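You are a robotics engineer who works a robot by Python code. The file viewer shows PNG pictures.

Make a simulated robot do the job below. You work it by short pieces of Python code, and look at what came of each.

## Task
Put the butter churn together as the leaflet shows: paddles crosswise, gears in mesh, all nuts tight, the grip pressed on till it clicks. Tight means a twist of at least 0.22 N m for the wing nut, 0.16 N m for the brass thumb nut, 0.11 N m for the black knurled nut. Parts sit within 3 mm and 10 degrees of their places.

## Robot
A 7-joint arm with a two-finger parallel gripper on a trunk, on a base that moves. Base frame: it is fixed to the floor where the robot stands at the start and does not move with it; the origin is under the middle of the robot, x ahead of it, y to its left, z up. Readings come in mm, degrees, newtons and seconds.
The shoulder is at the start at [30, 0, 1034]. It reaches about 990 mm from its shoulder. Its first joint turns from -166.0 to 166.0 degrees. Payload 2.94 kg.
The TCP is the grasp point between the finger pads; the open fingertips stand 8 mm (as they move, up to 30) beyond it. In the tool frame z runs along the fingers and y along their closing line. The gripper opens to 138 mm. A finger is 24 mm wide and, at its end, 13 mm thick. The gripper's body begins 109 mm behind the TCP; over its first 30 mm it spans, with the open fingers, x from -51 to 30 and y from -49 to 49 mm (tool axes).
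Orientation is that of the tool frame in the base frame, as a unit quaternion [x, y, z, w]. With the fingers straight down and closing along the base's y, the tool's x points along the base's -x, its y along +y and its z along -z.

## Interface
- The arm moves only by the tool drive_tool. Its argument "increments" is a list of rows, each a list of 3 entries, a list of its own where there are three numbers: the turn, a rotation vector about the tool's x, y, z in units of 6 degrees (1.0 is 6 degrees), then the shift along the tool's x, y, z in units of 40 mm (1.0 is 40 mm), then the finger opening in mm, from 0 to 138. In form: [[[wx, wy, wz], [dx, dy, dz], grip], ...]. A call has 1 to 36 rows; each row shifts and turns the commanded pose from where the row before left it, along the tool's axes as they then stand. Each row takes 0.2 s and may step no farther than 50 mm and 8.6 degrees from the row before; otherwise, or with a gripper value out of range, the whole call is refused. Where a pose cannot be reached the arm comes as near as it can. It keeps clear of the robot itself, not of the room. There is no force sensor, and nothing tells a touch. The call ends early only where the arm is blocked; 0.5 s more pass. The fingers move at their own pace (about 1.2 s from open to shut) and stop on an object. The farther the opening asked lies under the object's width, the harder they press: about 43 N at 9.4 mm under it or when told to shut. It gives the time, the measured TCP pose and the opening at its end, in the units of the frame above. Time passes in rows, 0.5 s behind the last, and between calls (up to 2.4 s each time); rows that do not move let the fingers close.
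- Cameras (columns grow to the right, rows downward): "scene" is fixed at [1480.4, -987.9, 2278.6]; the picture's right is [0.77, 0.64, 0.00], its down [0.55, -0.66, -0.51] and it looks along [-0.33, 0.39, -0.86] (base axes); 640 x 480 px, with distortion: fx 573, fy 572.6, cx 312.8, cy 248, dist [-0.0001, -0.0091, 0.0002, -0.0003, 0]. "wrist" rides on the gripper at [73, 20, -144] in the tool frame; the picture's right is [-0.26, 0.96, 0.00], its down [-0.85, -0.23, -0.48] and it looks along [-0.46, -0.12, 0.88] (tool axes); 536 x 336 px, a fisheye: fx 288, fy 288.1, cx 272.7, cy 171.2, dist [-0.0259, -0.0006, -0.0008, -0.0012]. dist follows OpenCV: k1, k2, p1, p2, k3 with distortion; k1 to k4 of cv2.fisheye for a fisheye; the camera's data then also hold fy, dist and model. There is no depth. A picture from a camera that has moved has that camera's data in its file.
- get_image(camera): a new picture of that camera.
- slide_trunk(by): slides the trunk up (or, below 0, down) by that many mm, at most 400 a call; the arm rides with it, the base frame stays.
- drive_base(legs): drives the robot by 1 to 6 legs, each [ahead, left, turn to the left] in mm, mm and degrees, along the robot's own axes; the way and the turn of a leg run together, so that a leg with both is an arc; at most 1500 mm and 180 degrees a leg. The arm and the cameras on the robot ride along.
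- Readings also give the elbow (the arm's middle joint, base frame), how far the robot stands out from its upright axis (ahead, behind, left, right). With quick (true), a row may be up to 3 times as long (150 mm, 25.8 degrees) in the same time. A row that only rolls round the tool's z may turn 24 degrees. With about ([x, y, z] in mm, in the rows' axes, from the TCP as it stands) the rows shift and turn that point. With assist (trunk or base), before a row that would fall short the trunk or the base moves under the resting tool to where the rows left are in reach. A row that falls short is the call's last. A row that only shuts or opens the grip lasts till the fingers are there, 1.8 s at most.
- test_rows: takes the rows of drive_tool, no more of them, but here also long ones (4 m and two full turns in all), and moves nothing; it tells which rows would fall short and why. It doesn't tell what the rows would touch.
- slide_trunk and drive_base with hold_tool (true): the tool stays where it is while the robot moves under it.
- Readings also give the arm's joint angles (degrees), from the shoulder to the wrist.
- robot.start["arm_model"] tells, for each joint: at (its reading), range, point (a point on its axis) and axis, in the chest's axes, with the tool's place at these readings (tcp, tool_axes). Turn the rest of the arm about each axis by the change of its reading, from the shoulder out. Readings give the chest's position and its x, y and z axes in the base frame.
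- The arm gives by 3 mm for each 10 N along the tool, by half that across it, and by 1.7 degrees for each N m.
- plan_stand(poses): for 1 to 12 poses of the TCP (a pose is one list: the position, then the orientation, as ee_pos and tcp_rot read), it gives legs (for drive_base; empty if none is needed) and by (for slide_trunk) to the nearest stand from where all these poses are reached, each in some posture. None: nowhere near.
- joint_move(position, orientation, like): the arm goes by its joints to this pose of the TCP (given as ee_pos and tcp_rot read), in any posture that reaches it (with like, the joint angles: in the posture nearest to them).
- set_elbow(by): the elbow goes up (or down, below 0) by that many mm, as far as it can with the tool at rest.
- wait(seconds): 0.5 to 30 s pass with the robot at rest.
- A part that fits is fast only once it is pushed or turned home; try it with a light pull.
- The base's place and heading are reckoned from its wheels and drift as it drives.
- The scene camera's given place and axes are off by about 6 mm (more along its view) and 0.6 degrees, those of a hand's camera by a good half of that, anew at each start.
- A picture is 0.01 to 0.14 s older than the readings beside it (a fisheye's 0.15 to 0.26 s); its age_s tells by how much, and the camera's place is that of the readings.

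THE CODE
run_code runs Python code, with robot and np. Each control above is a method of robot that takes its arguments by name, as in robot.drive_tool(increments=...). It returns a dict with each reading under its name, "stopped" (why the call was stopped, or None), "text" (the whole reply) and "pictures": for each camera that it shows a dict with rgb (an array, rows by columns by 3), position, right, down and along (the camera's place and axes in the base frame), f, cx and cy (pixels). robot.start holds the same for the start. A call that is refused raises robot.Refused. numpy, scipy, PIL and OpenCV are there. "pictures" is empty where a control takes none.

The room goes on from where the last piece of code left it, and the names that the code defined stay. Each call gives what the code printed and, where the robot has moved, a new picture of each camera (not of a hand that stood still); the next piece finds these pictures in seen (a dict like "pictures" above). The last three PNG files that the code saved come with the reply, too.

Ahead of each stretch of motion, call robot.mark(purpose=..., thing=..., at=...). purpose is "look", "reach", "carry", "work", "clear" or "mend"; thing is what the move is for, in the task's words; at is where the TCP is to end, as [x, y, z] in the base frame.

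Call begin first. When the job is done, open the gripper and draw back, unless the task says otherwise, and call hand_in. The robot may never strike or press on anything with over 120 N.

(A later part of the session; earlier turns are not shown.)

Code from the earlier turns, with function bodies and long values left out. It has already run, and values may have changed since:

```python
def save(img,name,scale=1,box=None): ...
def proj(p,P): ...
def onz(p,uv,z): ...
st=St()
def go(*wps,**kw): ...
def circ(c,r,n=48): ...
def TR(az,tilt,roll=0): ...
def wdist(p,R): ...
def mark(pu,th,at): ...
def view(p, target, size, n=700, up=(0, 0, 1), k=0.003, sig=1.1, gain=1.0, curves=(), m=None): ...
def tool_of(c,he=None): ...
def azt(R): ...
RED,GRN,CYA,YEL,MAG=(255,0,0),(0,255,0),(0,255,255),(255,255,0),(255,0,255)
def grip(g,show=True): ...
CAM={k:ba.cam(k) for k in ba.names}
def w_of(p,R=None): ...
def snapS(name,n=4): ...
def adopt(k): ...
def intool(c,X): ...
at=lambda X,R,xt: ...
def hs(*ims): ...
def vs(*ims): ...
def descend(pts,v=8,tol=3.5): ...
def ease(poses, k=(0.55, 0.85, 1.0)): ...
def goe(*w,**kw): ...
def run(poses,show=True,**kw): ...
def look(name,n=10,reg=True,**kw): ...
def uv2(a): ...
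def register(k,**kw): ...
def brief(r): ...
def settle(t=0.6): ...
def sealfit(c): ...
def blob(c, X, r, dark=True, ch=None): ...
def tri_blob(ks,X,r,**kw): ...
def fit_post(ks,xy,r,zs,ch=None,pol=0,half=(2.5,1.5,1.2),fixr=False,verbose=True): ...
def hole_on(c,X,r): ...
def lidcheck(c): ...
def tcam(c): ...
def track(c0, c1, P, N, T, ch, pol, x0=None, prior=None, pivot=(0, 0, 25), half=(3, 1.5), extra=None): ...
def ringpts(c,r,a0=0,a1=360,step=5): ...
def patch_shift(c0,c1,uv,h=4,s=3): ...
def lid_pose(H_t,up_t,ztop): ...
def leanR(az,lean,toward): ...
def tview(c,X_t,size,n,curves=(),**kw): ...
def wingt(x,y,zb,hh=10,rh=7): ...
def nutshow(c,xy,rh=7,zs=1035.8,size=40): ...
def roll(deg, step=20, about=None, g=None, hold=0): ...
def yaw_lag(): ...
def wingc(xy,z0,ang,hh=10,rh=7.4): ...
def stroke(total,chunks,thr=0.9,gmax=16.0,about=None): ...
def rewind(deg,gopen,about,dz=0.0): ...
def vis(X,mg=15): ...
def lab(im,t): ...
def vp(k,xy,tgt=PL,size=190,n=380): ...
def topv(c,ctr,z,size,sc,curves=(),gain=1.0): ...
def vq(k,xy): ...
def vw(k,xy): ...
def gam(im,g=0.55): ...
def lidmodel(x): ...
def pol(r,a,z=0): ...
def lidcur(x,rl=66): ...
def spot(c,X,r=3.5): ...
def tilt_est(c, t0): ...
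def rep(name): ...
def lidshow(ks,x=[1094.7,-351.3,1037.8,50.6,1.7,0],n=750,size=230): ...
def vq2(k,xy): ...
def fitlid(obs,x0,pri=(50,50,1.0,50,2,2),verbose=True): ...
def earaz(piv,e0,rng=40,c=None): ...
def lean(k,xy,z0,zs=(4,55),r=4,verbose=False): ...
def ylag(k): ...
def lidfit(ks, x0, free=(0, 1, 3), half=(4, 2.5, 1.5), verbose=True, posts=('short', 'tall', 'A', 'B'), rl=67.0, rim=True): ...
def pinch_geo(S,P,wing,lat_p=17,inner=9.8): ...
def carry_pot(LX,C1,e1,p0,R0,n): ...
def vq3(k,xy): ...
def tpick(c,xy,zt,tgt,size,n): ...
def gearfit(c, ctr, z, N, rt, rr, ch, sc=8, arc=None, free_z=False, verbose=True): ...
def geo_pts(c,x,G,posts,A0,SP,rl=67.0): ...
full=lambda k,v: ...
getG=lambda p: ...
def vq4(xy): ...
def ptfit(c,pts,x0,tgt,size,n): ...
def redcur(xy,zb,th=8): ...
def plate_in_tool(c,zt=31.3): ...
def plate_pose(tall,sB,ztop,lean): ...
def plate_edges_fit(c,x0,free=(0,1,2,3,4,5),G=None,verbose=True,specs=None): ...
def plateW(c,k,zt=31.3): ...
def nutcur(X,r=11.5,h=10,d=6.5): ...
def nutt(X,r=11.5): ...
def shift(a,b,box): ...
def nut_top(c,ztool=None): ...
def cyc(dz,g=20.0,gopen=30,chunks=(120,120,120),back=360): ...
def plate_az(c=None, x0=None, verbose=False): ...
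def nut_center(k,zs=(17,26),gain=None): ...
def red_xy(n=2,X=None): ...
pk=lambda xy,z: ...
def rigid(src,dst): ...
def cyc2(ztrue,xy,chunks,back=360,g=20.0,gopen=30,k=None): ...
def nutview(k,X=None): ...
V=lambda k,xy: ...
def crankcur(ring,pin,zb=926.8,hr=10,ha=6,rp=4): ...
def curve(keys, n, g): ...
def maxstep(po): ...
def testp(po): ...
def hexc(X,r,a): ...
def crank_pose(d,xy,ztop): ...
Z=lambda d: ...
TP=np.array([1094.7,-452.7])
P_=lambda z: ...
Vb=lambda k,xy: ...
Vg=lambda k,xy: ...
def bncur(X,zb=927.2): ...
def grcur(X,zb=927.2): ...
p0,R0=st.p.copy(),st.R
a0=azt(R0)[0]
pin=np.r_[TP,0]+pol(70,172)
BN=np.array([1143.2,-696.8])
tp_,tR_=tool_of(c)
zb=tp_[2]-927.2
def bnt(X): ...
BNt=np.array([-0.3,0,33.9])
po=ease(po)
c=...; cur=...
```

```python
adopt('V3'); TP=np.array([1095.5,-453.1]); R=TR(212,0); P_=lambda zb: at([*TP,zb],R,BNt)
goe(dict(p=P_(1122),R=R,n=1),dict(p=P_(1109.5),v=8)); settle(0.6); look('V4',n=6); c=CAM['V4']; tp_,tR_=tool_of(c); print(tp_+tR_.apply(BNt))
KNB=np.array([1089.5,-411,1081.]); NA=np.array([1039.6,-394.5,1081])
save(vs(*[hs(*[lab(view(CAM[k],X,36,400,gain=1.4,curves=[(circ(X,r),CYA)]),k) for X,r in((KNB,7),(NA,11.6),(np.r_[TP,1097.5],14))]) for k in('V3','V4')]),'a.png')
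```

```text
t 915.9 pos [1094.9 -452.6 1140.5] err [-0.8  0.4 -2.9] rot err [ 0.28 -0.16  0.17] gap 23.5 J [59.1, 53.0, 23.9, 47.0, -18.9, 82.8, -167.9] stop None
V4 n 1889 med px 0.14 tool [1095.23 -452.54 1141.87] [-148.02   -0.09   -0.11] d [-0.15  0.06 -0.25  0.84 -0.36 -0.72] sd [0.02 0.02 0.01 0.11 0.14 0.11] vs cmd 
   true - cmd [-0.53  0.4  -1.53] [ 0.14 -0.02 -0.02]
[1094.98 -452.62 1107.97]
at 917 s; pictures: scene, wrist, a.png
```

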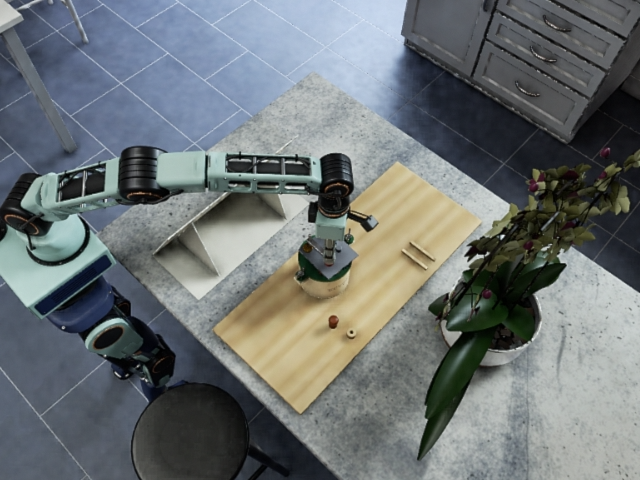

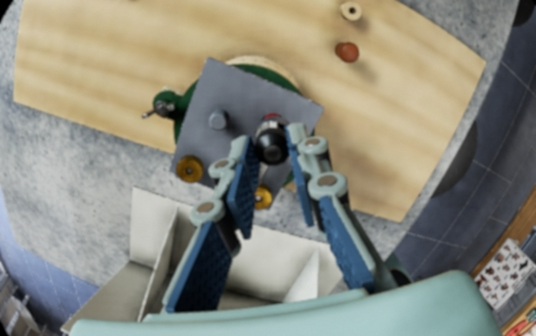

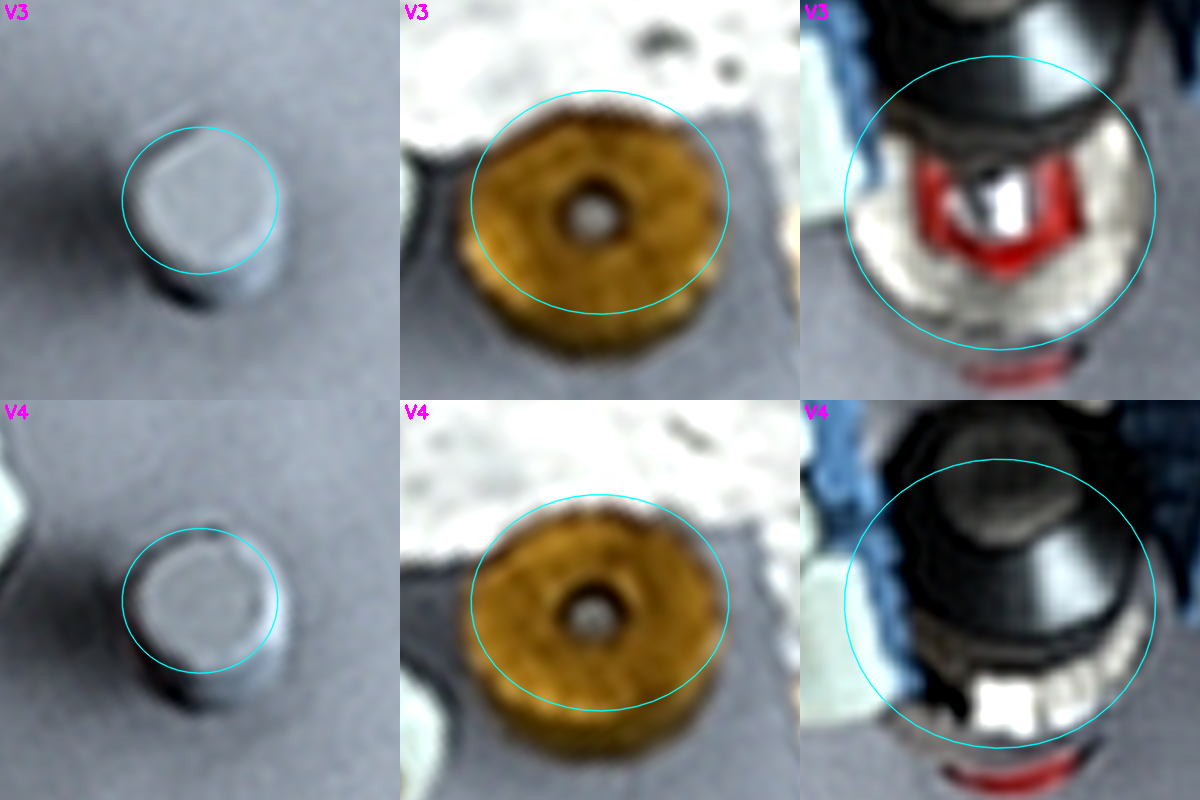

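```python
adopt('V4'); go(dict(p=P_(1107.5),R=R,n=1),show=False)
descend([P_(1103.5),P_(1100.5)],v=3,tol=2.2); settle(0.5); look('V5',n=6); c=CAM['V5']; tp_,tR_=tool_of(c); print(tp_+tR_.apply(BNt))
save(hs(view(c,[*TP,1103],50,600,gain=1.3,curves=[(circ([*TP,1097.5],14),GRN)]),tview(c,BNt+[0,0,-5],44,600,gain=2.0,curves=bnt(BNt))),'a.png')
```

```text
at [1095.8 -452.9 1137.4] lag [ 1.07 -0.94 -0.7 ] gap 23.5
at [1095.8 -452.9 1134.4] lag [ 0.97 -0.94  2.3 ] gap 23.5
BLOCKED?
V5 n 1810 med px 0.13 tool [1095.9  -453.59 1136.74] [-147.98    0.01    0.03] d [-0.11  0.03 -0.18  1.93 -0.53  1.02] sd [0.02 0.02 0.01 0.11 0.15 0.1 ] vs cmd 
   true - cmd [ 0.14 -0.65  2.34] [-0.03 -0.    0.02]
[1095.64 -453.77 1102.84]
at 919 s; pictures: scene, wrist, a.png
```

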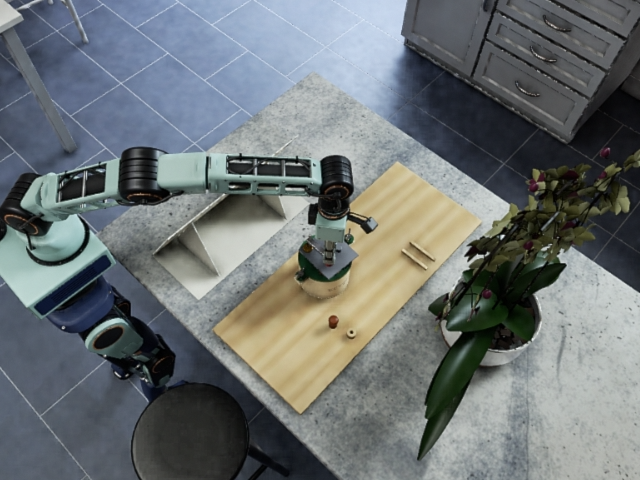

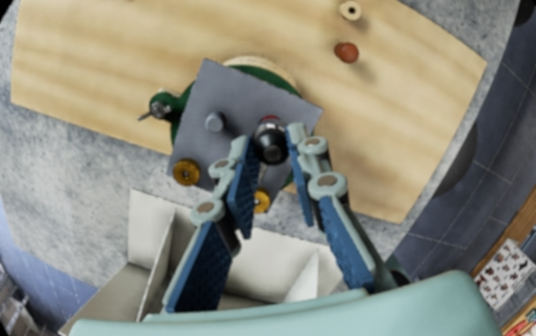

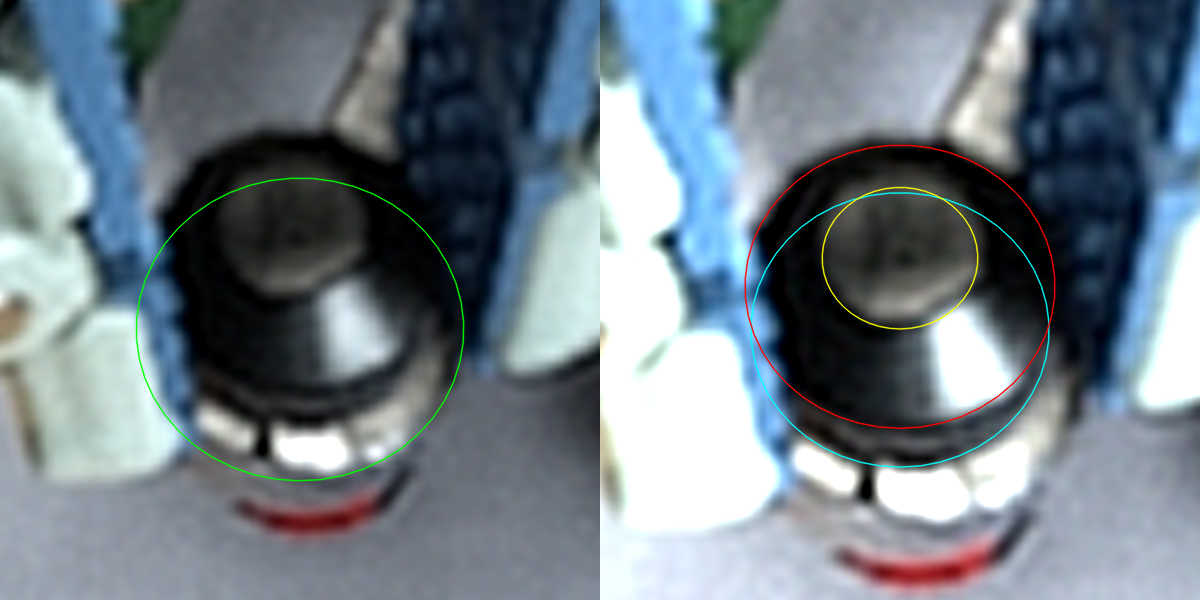

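```python
mark('work','black knurled nut',[*TP,1131])
roll(350,23.4); print(st.gap,w_of(st.mp),st.last['joint angles']); settle(0.5); look('V6',n=4)
def bview(k): 
    c=CAM[k]; return hs(lab(topv(c,[1064,-432],1068,190,2.6),k),view(c,[*TP,1103],44,494,gain=1.5,curves=[(circ([*TP,1097.5],14),GRN),(circ([*TP,1098+14],5.5),YEL)]))
d=cyc2(1133.5,TP,(187,173),g=19.5)
if d==360: d=cyc2(1132.5,TP,(127,126,107),g=19.5)
settle(0.5); look('V7',n=4); save(vs(bview('V5'),bview('V6'),bview('V7')),'a.png')
```

```text
23.5 [1096.63 -452.88 1135.8 ] [35.3, 55.5, -36.6, 47.4, 29.4, 83.9, 162.2]
V6 n 1634 med px 0.13 tool [1095.82 -453.47 1135.52] [-137.99    0.02    0.37] d [-0.18  0.2  -0.18  0.55 -0.44  0.17] sd [0.02 0.02 0.01 0.1  0.15 0.06] vs cmd 
   true - cmd [ 0.07 -0.52  1.12] [-0.28 -0.23  0.01]
gaps [23.6, 23.6, 23.6] turned 360 pos [1097.9 -452.5 1133.7] cmd z 1134.4 j7 167.4 t 932.0
gaps [23.5, 23.5, 23.5, 23.5] turned 360 pos [1096.  -451.9 1130.7] cmd z 1132.0 j7 167.4 t 941.9
V7 n 1632 med px 0.12 tool [1096.82 -452.62 1131.19] [-138.05    0.01    0.11] d [-0.11  0.04 -0.23  1.57  0.1   0.93] sd [0.02 0.02 0.01 0.1  0.15 0.06] vs cmd 
   true - cmd [ 1.07  0.32 -0.81] [-0.09 -0.07 -0.05]
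at 942 s; pictures: scene, wrist, a.png
```

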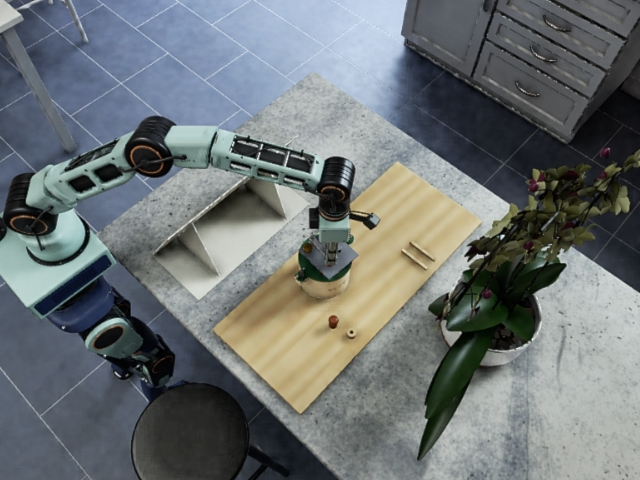

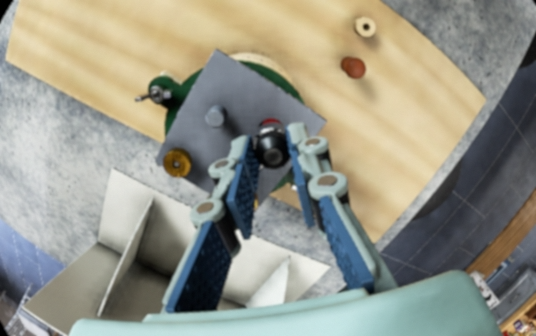

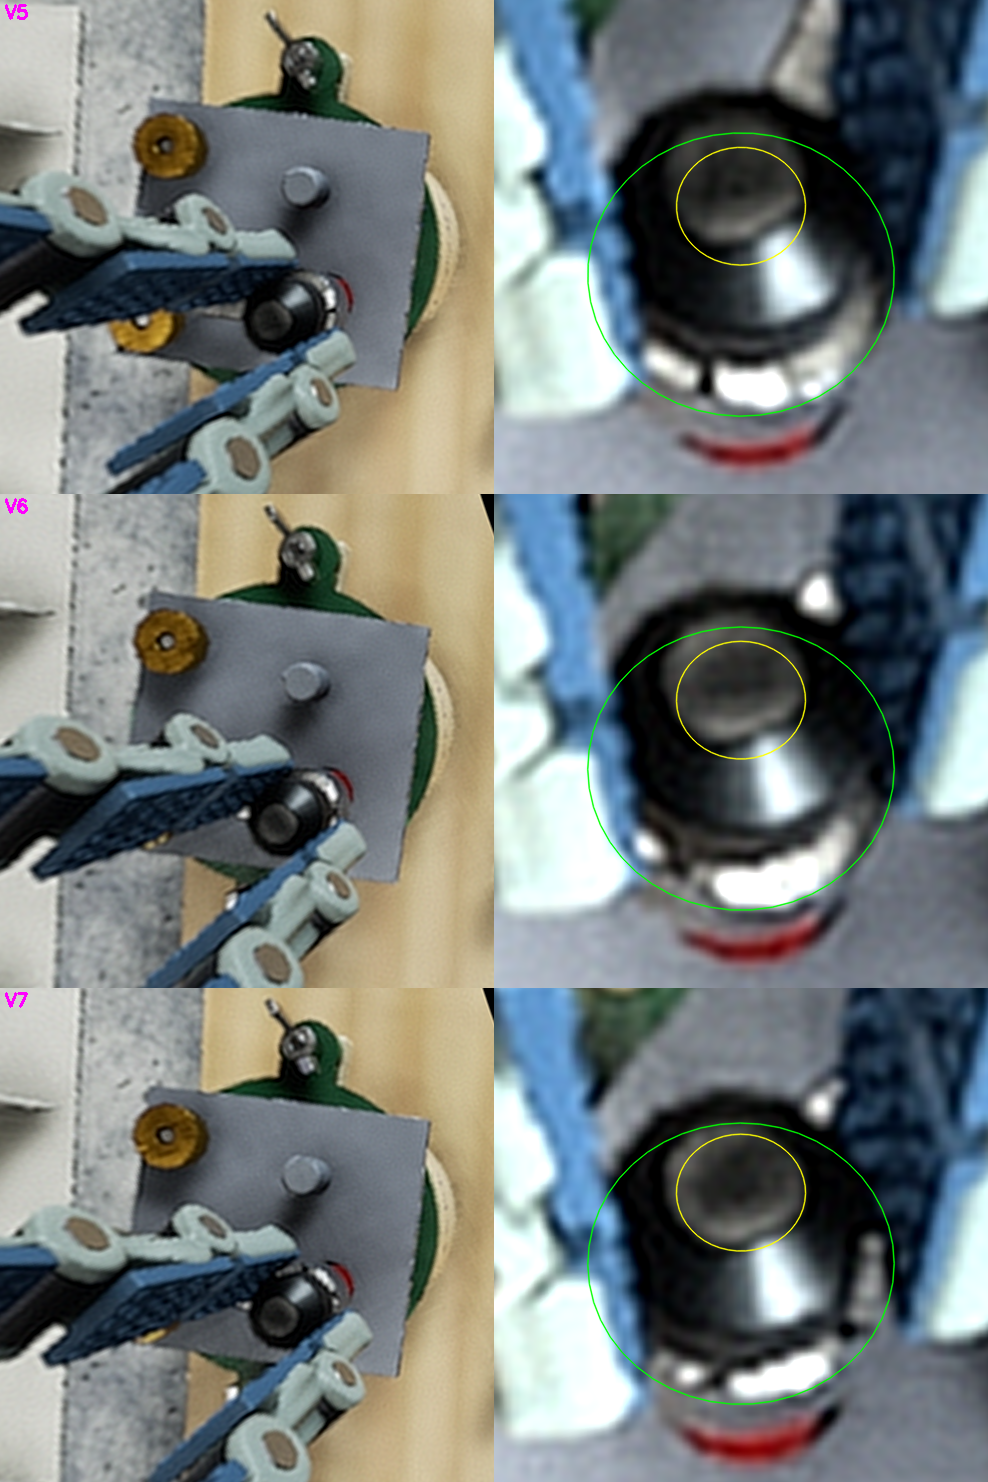

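```python
d=cyc2(1131.8,TP,(80,80,40,40,40,40,40),g=20.5); settle(0.5); look('V8',n=4); save(vs(bview('V7'),bview('V8')),'a.png'); print(azt(st.R),yaw_lag())
```

```text
gaps [23.5, 23.5, 23.5, 23.5, 23.5, 23.5, 23.5, 23.9] turned 360 pos [1095.1 -452.  1132.3] cmd z 1132.0 j7 167.1 t 954.5
V8 n 1676 med px 0.12 tool [1096.87 -452.74 1132.39] [-137.81    0.11   -0.09] d [-0.03  0.02 -0.18  1.97  0.4   0.06] sd [0.02 0.02 0.01 0.1  0.15 0.06] vs cmd 
   true - cmd [1.12 0.2  0.39] [-0.01  0.14  0.19]
[-138.    0.    0.] (np.float64(0.37095924707131267), np.float64(0.35932294784949526))
at 955 s; pictures: scene, wrist, a.png
```

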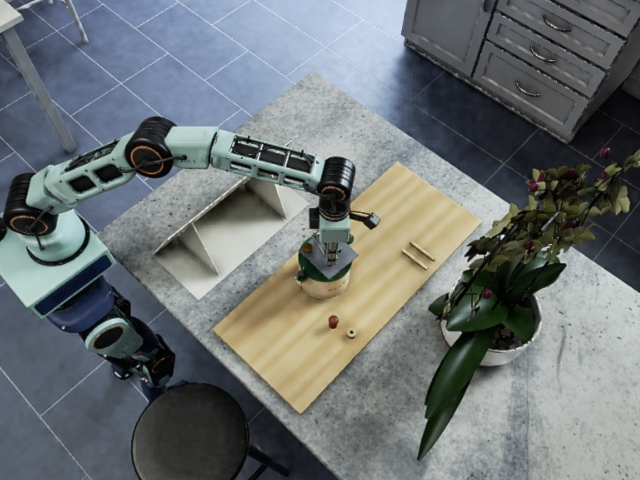

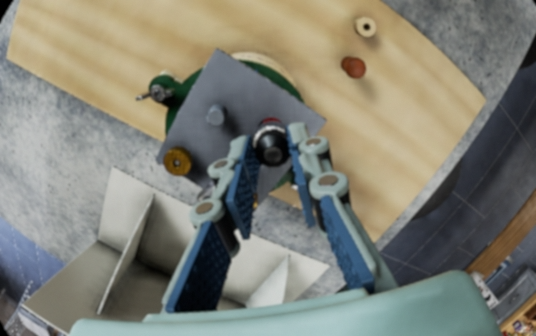

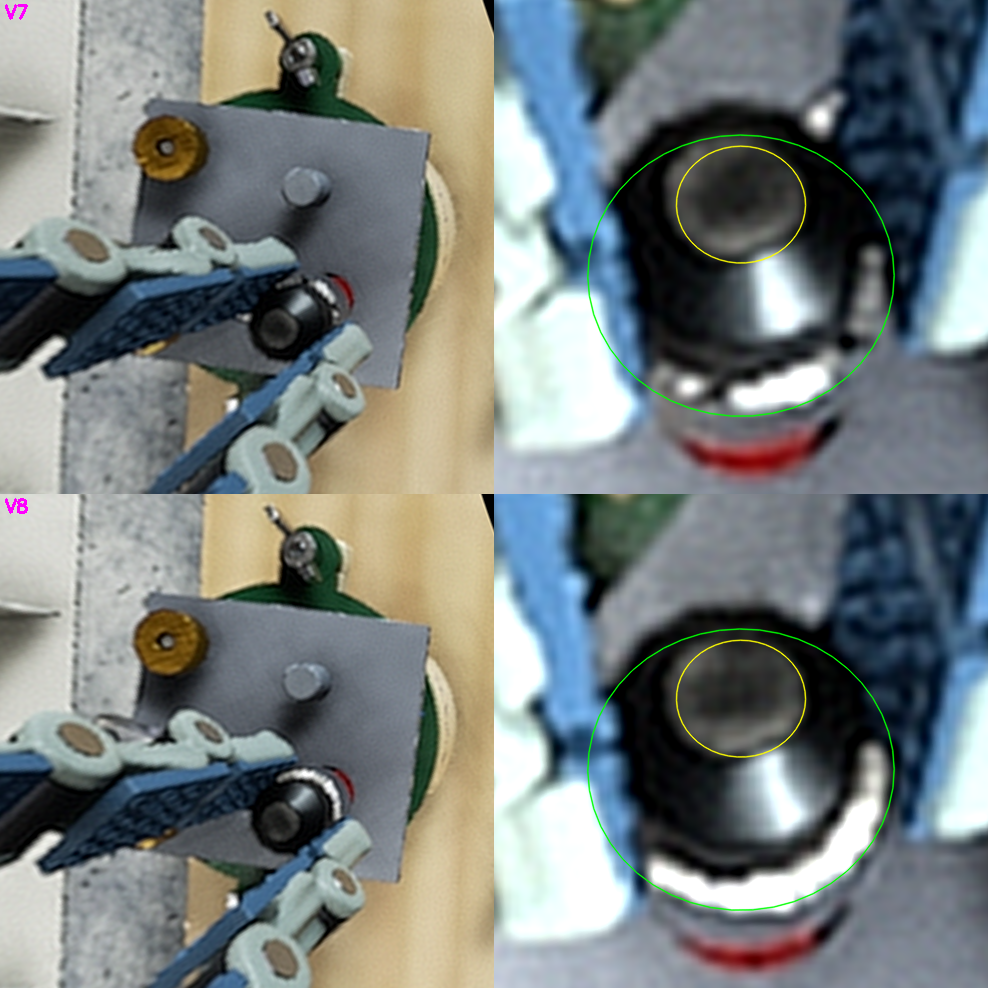

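```python
run([(st.p,st.R,29)],False); roll(-120,24); settle(0.5); look('V9',n=4); c=CAM['V9']; print('free',np.round(yaw_lag(),2))
save(hs(topv(c,[1064,-432],1097,190,3.2),view(c,[*TP,1103],50,608,gain=1.5,curves=[(circ([*TP,1097.5],14),GRN),(circ([*TP,1098+14],5.5),YEL)])),'a.png')
```

```text
V9 n 1090 med px 0.17 tool [1096.72 -452.41 1131.76] [-17.76   0.02   0.14] d [-0.08  0.01 -0.25  1.36  0.97  0.03] sd [0.02 0.03 0.02 0.14 0.18 0.15] vs cmd 
   true - cmd [ 0.97  0.54 -0.24] [ 0.13 -0.06  0.24]
free [0.49 0.41]
at 958 s; pictures: scene, wrist, a.png
```

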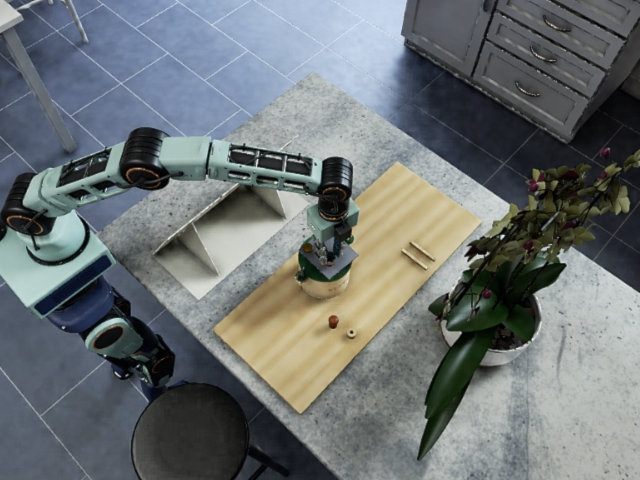

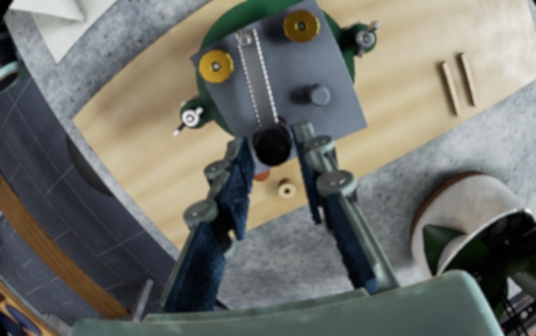

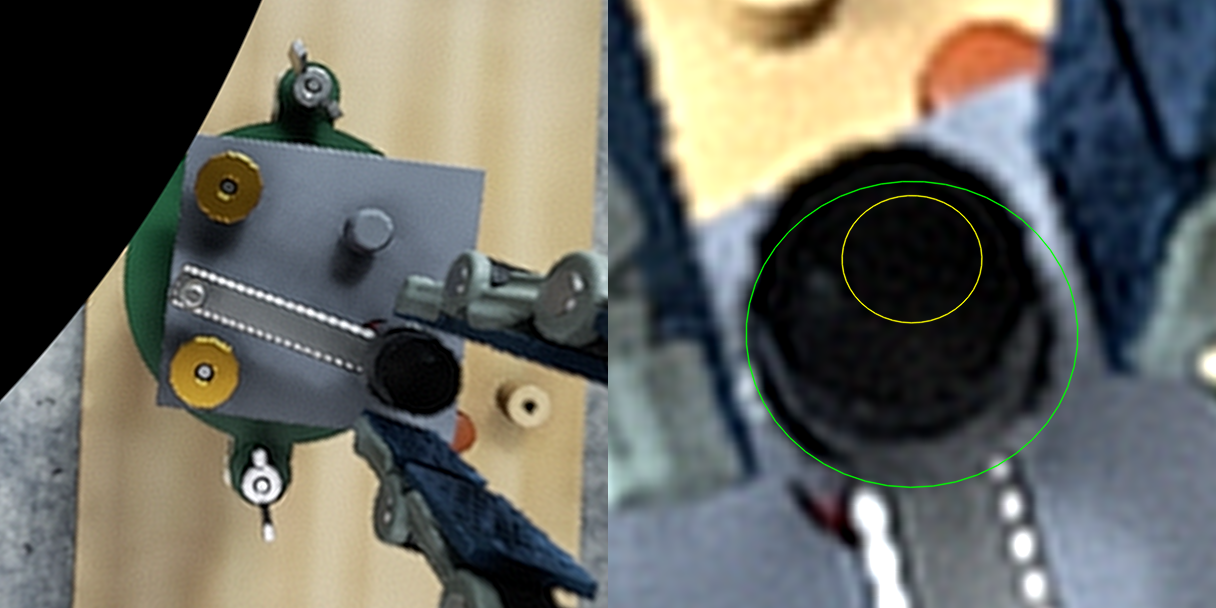

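```python
def brass_xy(c,X,r=18):
    im=topv(c,X[:2],X[2],2*r,4).astype(np.float32); w=np.clip((im[...,0]-im[...,2])/(im.sum(2)+20)-0.22,0,0.08); n=w.shape[0]; yy,xx=np.mgrid[:n,:n]
    w*=np.hypot(xx-n/2,yy-n/2)<n/2
    return np.array([X[0]+((w*xx).sum()/w.sum()-(n-1)/2)/4,X[1]-((w*yy).sum()/w.sum()-(n-1)/2)/4])
import io,contextlib
def qlook(k,n=2):
    with contextlib.redirect_stdout(io.StringIO()): look(k,n=n)
    return CAM[k]
NA=np.array([1040.3,-394.7,1079]); a0_=brass_xy(CAM['V9'],NA); print(a0_)
grip(0); go(dict(p=st.p+[0,0,-2.5]),show=False); print(w_of(st.mp),st.gap,np.round(yaw_lag(),2)); done=0; hi=0
for i in range(10):
    roll(6,3); done+=6; l=yaw_lag(); c=qlook('tmp'); a1=brass_xy(c,NA)
    print(done,'gap',st.gap,'lag',np.round(l,2),'reg %.2f'%ylag('tmp')[2],'z %.1f'%w_of(st.mp)[2],'nut A moved',np.round(a1-a0_,1))
    hi=hi+1 if np.mean(l)>0.88 else 0
    if np.linalg.norm(a1-a0_)>2.5 or hi>=2 or np.mean(l)>1.15: break
look('V10',n=4); c=CAM['V10']
save(hs(topv(c,[1064,-432],1097,190,3.2),view(c,[*TP,1103],50,608,gain=1.5,curves=[(circ([*TP,1097.5],14),GRN),(circ([*TP,1098+14],5.5),YEL)])),'a.png')
```

```text
[1040.99 -394.36]
t 959.1 pos [1096.2 -453.5 1132.5] err [ 0.5 -0.5  0.5] rot err [ 0.11 -0.02  0.41] gap 23.8 J [50.5, 51.6, 1.9, 48.2, -1.4, 80.1, 54.5] stop None
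[1096.13 -453.48 1132.4 ] 23.8 [0.44 0.41]
6 gap 23.8 lag [0.86 0.84] reg 2.81 z 1132.4 nut A moved [0.1 0.2]
12 gap 23.8 lag [1.15 0.94] reg 3.15 z 1132.4 nut A moved [-0.1 -0.2]
18 gap 23.8 lag [1.04 0.88] reg 3.37 z 1132.3 nut A moved [0.6 0.1]
V10 n 206 med px 0.18 tool [1097.44 -452.22 1132.17] [-32.64   0.23   0.27] d [ 0.26 -0.22  2.32  0.41  2.39  1.  ] sd [0.08 0.07 0.05 0.58 0.38 0.31] vs cmd 
   true - cmd [1.69 0.72 2.67] [ 0.09 -0.35  3.36]
at 961 s; pictures: scene, wrist, a.png
```

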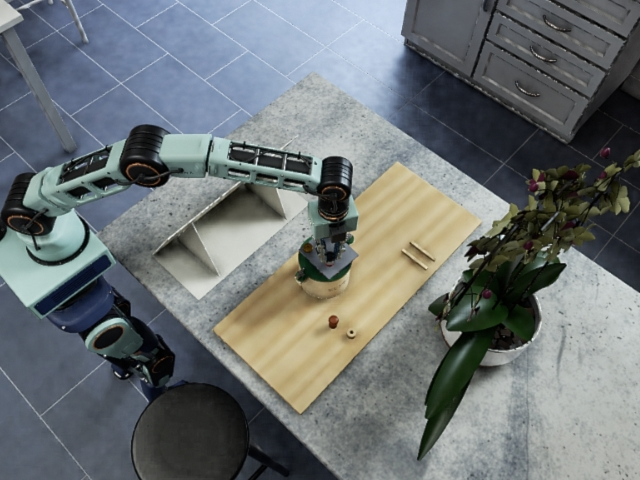

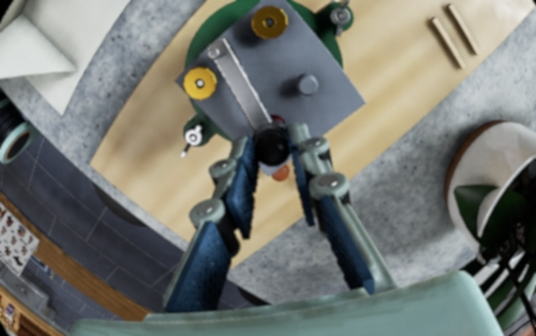

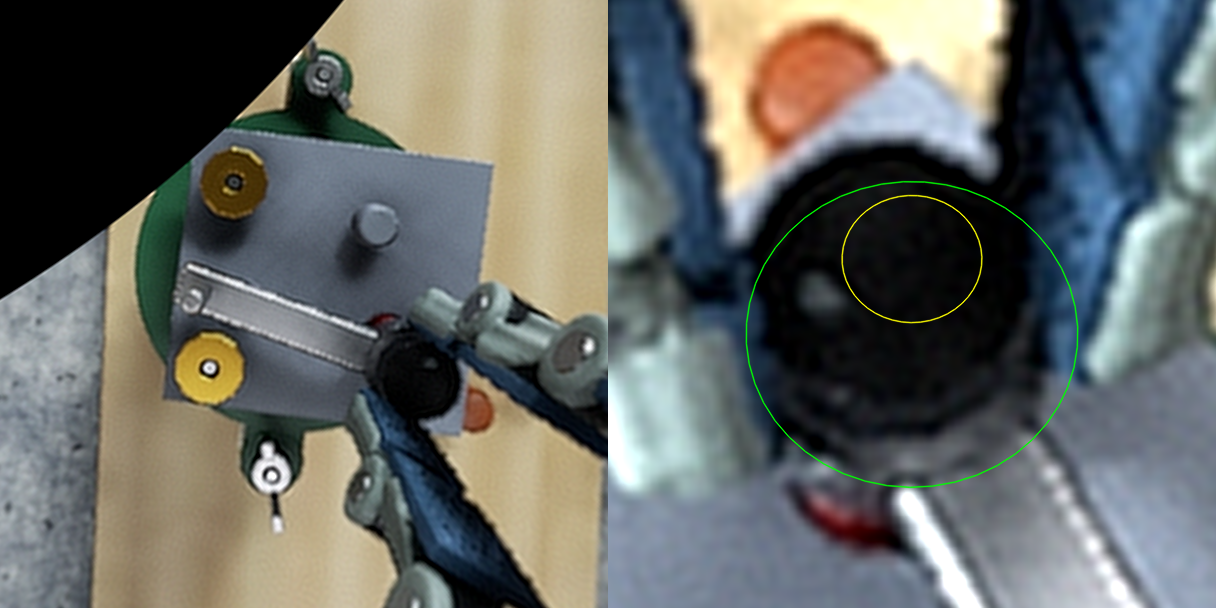

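```python
settle(0.6); look('V11',n=4); print(yaw_lag(),st.gap)
mark('clear','black knurled nut',st.p+[0,0,25])
run([(st.p+[0,0,2.5],st.R,34)],False); settle(0.6); look('V12',n=4); print(yaw_lag(),st.gap)
c=CAM['V12']; save(hs(topv(c,[1064,-432],1097,190,3.2),view(c,[*TP,1103],50,608,gain=2.2,curves=[(circ([*TP,1097.5],14),GRN),(circ([*TP,1098+14],5.5),YEL)])),'a.png')
```

```text
V11 n 1185 med px 0.17 tool [1096.62 -452.6  1131.43] [-35.4    0.32   0.06] d [ 0.01 -0.16 -0.36 -0.39  2.03  0.35] sd [0.02 0.02 0.01 0.12 0.16 0.13] vs cmd 
   true - cmd [0.87 0.34 1.93] [-0.14 -0.3   0.6 ]
(np.float64(0.959643671964303), np.float64(0.7395921666072666)) 23.8
V12 n 1206 med px 0.17 tool [1096.59 -452.62 1131.47] [-35.92   0.33   0.06] d [ 0.01 -0.18 -0.28  0.91  1.11  0.7 ] sd [0.02 0.02 0.02 0.12 0.17 0.13] vs cmd 
   true - cmd [ 0.84  0.32 -0.53] [-0.14 -0.31  0.08]
(np.float64(0.3650391227410711), np.float64(0.26800865640758115)) 33.4
at 963 s; pictures: scene, wrist, a.png
```

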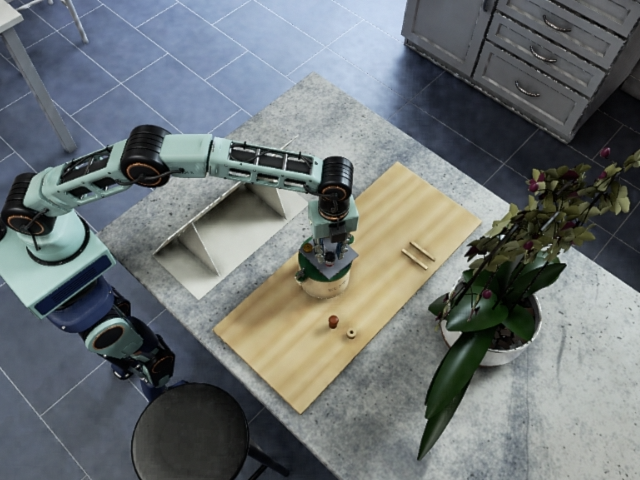

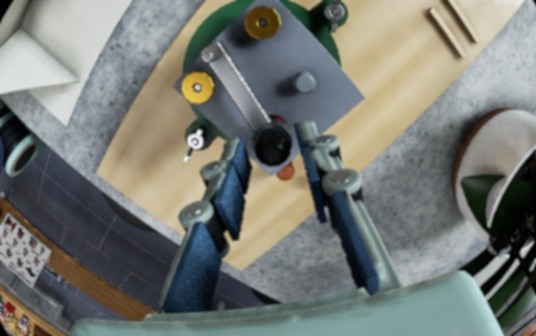

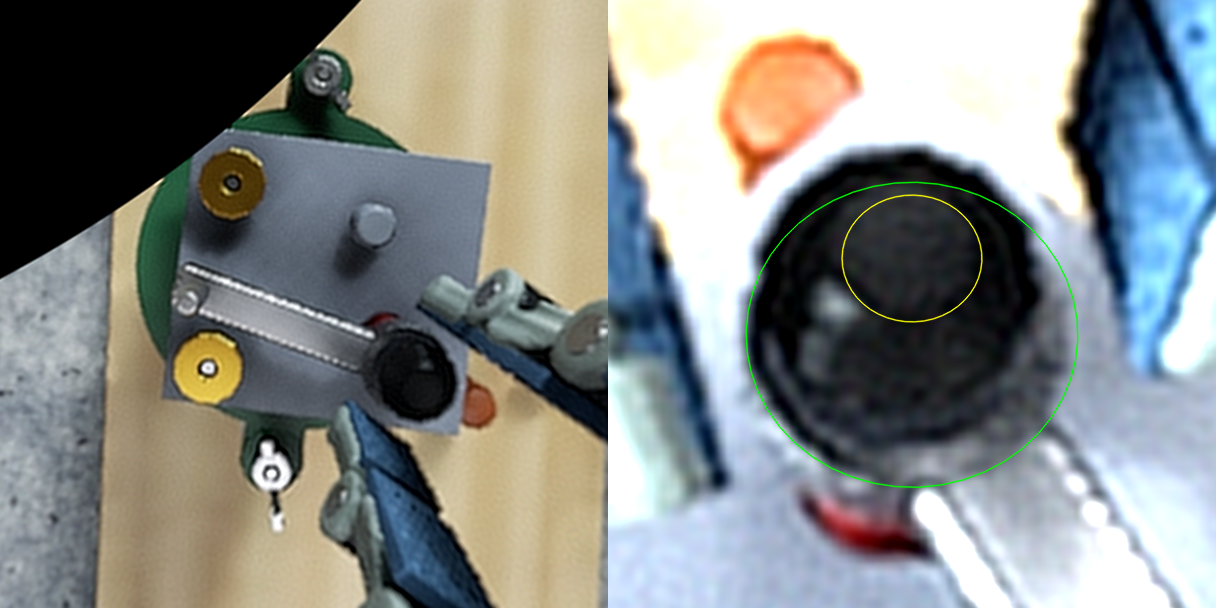

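```python
c=CAM['V12']; pn=onz(c,proj(c,[1064+(187-303.5)/3.2,-432-(299-303.5)/3.2,1097])[0],1116); print('pin',pn)
adopt('V12'); p0=st.p.copy(); GRp=np.array([1170.2,-519.2]); mark('reach','brown grip',[*GRp,974])
po=[(p0+[0,0,14],st.R,38)]+curve([(0,p0+[0,0,14],-36,0,0),(0.2,[1108,-465,1154],-20,0,0),(0.55,[1160,-512,1135],18,0,0),(0.8,[1174,-523,1075],46,0,0),(1,[*GRp,1004],55,0,0)],12,38); po=ease(po); print(maxstep(po),max(wdist(q,S) for q,S,g in po))
if testp(po):
    run(po); settle(0.6); look('W1',n=6); c=CAM['W1']
    def grcur(X,zb=927.2): return [(circ([*X[:2],zb],9.7),CYA),(circ([*X[:2],zb+29],11.8),RED),(circ([*X[:2],zb+36],6),YEL)]
    save(view(c,[*GRp,950],60,700,gain=1.4,curves=grcur(GRp)),'a.png')
```

```text
pin [1029.81 -426.58 1116.  ]
(np.float64(28.6), np.float64(10.55)) 699.5926039953388
every row is in reach
Traceback (most recent call last):
  File "code255", line 5, in <module>
    run(po); settle(0.6); look('W1',n=6); c=CAM['W1']
    ~~~^^^^
  File "code60", line 5, in run
    p0,R0=st.p.copy(),st.R; r=_run(poses,show,**kw)
                              ~~~~^^^^^^^^^^^^^^^^^
  File "code8", line 37, in run
    r=robot.drive_tool(increments=rows_from(ch),**kw)
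Refused: row 5 steps farther than a row can; nothing moved
at 963 s; pictures: scene, wrist
```

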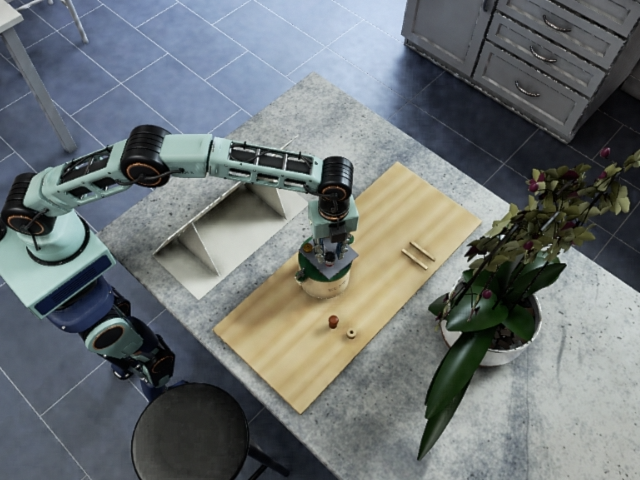

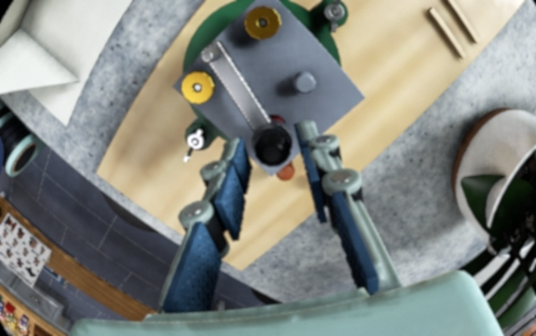

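```python
def acurve(keys,g,pre=()):
    for n in range(4,60):
        po=ease(list(pre)+curve(keys,n,g)); d,a=maxstep(po)
        if d<44 and a<8.4: return po
po=acurve([(0,p0+[0,0,14],-36,0,0),(0.2,[1108,-465,1154],-18,0,0),(0.55,[1160,-512,1135],16,0,0),(0.8,[1174,-523,1075],41,0,0),(1,[*GRp,1004],55,0,0)],38,[(p0+[0,0,14],st.R,38)]); print(maxstep(po),len(po))
def grcur(X,zb=927.2): return [(circ([*X[:2],zb],9.7),CYA),(circ([*X[:2],zb+29],11.8),RED),(circ([*X[:2],zb+36],6),YEL)]
run(po); settle(0.6); look('W1',n=6); c=CAM['W1']
save(view(c,[*GRp,950],60,700,gain=1.4,curves=grcur(GRp)),'a.png')
```

```text
(np.float64(26.9), np.float64(8.11)) 16
t 967.0 pos [1170.1 -517.9 1002.7] err [-0.1  1.3 -1.3] rot err [0.1  0.31 0.19] gap 37.7 J [61.4, 65.4, 10.1, 43.4, -9.4, 72.0, -23.6] stop None
W1 n 1464 med px 0.14 tool [1168.99 -517.55 1002.57] [54.91 -0.14  0.33] d [ 0.04 -0.14 -0.25 -0.1  -0.08 -0.08] sd [0.02 0.02 0.02 0.08 0.11 0.12] vs cmd 
   true - cmd [-1.21  1.65 -1.43] [ 0.08  0.35 -0.09]
at 968 s; pictures: scene, wrist, a.png
```

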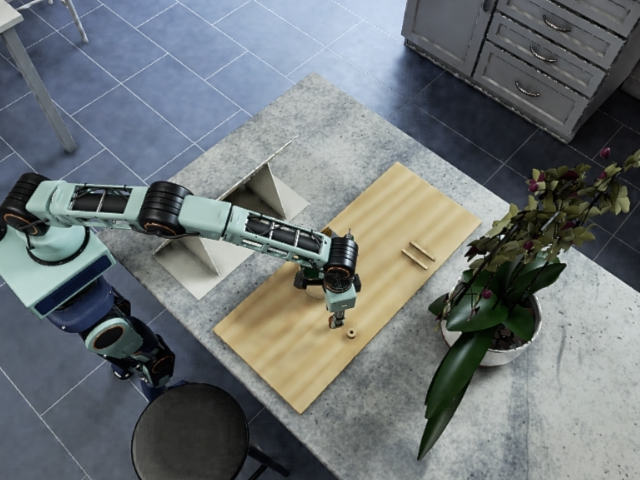

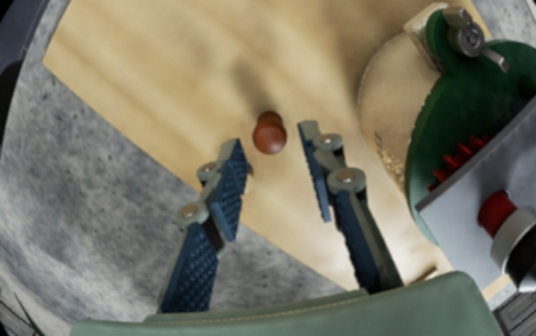

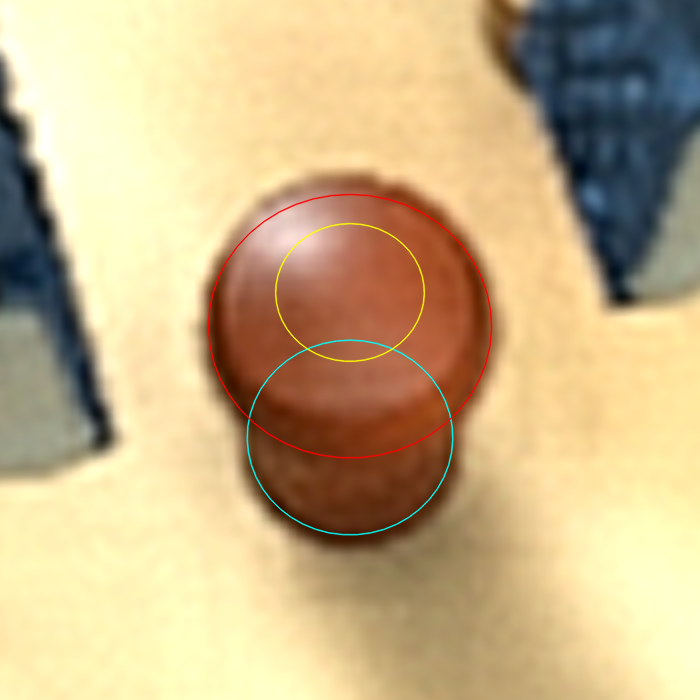

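```python
adopt('W1'); R=TR(55,0)
goe(dict(p=[*GRp,992],R=R,g=36,n=1),dict(p=[*GRp,974],g=34,v=12)); grip(0); settle(0.5); look('W2',n=6); c=CAM['W2']; tp_,tR_=tool_of(c)
GRt=intool(c,[*GRp,927.2]); print(GRt)
save(hs(view(c,[*GRp,950],60,600,gain=1.6,curves=grcur(GRp)),view(CAM['W1'],[1096.5,-452.8,1085],90,600,gain=1.5,curves=[(circ([1096.5,-452.8,z],r),col) for z,r,col in((1097.5,14,GRN),(1088.8,14,GRN),(1070,9.8,YEL))])),'a.png')
```

```text
t 969.0 pos [1170.4 -519.8  975.3] err [ 0.2 -0.6  1.3] rot err [ 0.41 -0.04  0.09] gap 33.6 J [61.7, 66.5, 9.8, 46.0, -9.3, 67.9, -23.5] stop None
t 969.8 pos [1170.4 -519.9  975.3] err [ 0.2 -0.7  1.3] rot err [ 0.41 -0.04  0.09] gap 25.7 J [61.7, 66.5, 9.8, 46.0, -9.3, 67.9, -23.5] stop None
W2 n 1208 med px 0.15 tool [1168.74 -519.9   974.73] [54.91  0.35  0.22] d [ 0.02 -0.02 -0.43 -1.11  0.1   0.49] sd [0.03 0.02 0.02 0.1  0.11 0.13] vs cmd 
   true - cmd [-1.46 -0.7   0.73] [ 0.41 -0.02 -0.09]
[-1.12 -0.97 47.53]
at 970 s; pictures: scene, wrist, a.png
```

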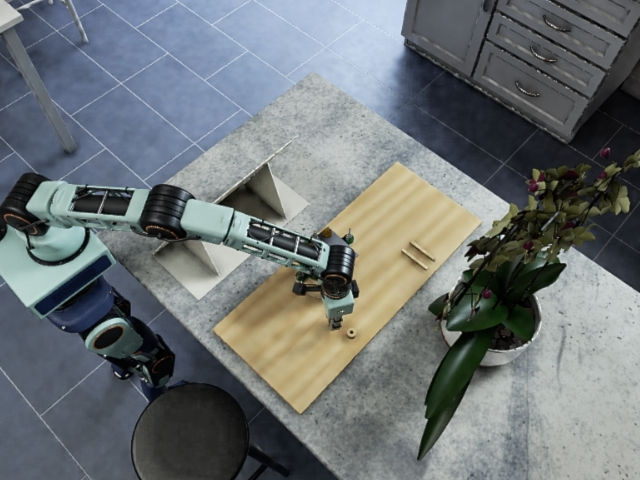

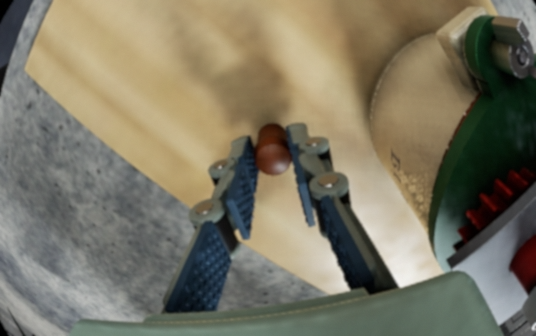

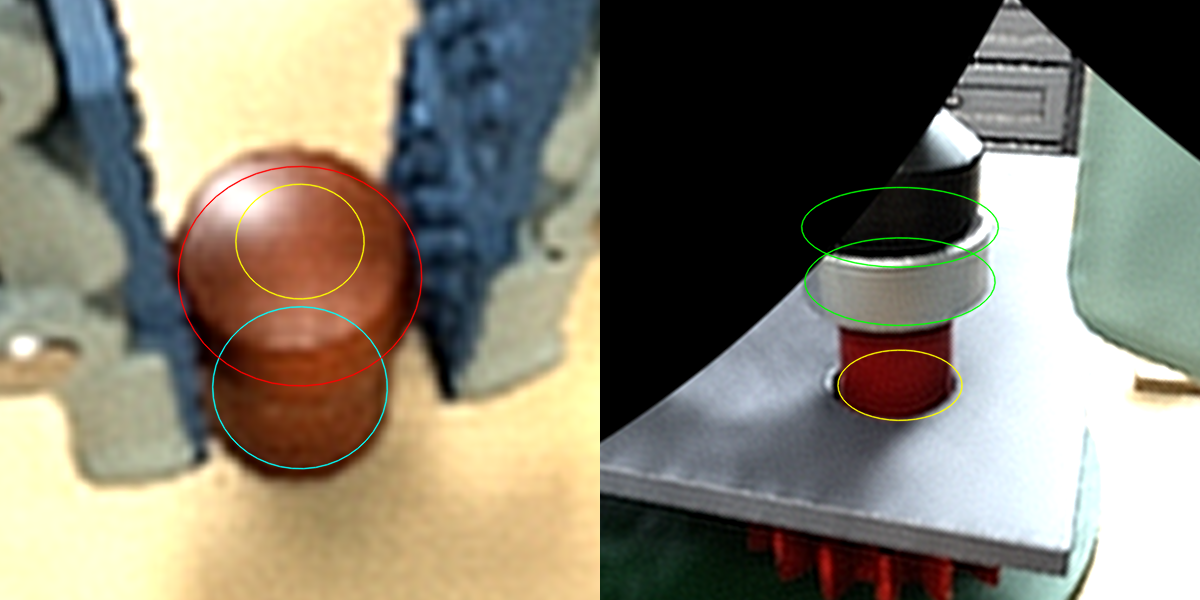

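```python
adopt('W2'); GRt=np.array([-0.6,-0.2,47.5]); PN=np.array([1029.8,-426.6]); mark('carry','brown grip',[*PN,1144]); p0=st.p.copy()
po=acurve([(0,p0,55,0,0),(0.1,p0+[1,-1,25],55,0,0),(0.33,[1170,-521,1085],55,0,0),(0.52,[1150,-510,1146],55,0,0),(0.7,[1108,-479,1183],55,0,0),(1,[*PN,1187],55,0,0)],0); print(maxstep(po),len(po),max(wdist(q,S) for q,S,g in po))
if testp(po):
    run(po); settle(0.7); look('W3',n=6); c=CAM['W3']
    def grt(X): return [(circ(X,10.2),CYA),(circ(X-[0,0,29],12.8),RED)]
    save(hs(view(c,[*PN,1110],50,700,gain=1.4,curves=[(circ([*PN,1116],3.75),CYA),(circ([*PN,1096],3.75),YEL)]),tview(c,GRt-[0,0,18],54,700,gain=1.4,curves=grt(GRt))),'a.png')
```

```text
(np.float64(42.4), np.float64(0.42)) 11 695.551619071454
every row is in reach
t 972.9 pos [1029.9 -427.5 1184.1] err [ 0.1 -0.9 -2.9] rot err [-0.46 -0.11  0.6 ] gap 25.7 J [50.2, 42.9, 12.9, 56.1, -9.1, 81.9, -9.0] stop None
W3 n 3562 med px 0.13 tool [1028.6  -425.92 1184.58] [55.44 -0.11 -0.21] d [ 0.14  0.02 -0.32 -0.38  0.81  0.15] sd [0.01 0.01 0.   0.08 0.08 0.05] vs cmd 
   true - cmd [-1.2   0.68 -2.42] [-0.21 -0.11  0.44]
at 974 s; pictures: scene, wrist, a.png
```

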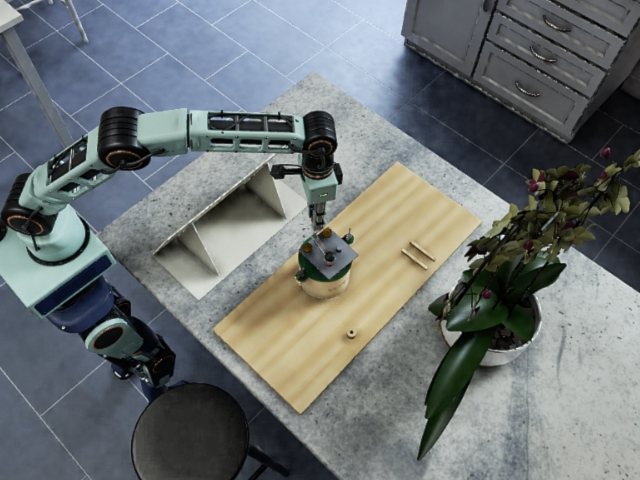

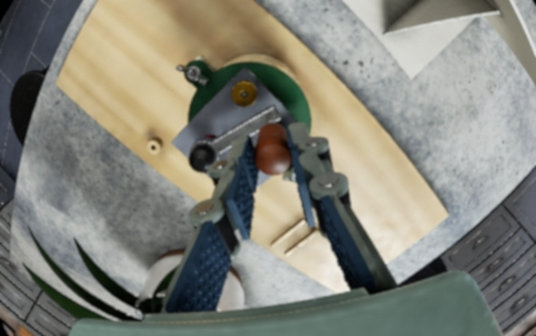

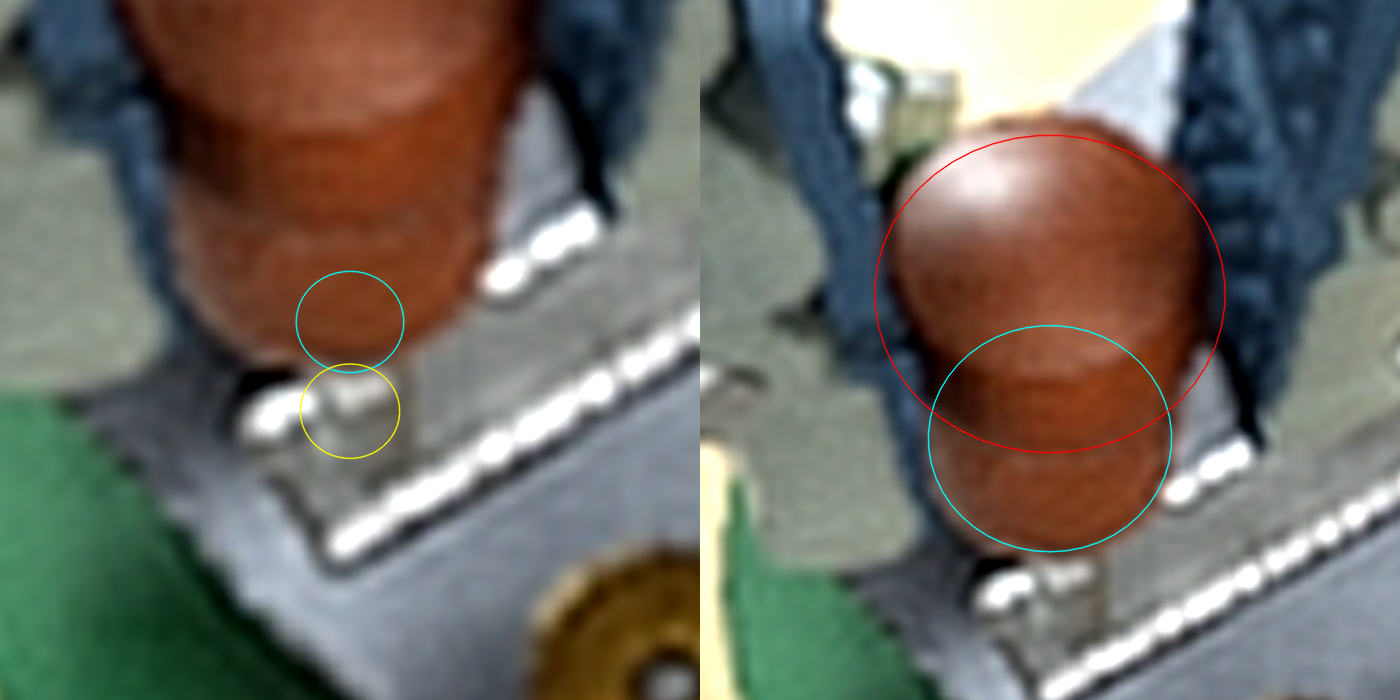

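```python
ims=[lab(topv(CAM[k],[1042,-433],1096,60,10,gain=g,curves=[(circ([*PN,0],4),CYA)]),k) for k,g in(('V9',1.3),('V12',1.3),('W3',1.3))]
save(hs(*ims),'a.png'); print([CAM[k]['position'] for k in('V9','V12','W3')])
```

```text
[array([1033.09, -411.02, 1276.52]), array([1048.49, -392.84, 1275.8 ]), array([ 970.03, -474.11, 1329.37])]
at 974 s; pictures: a.png
```

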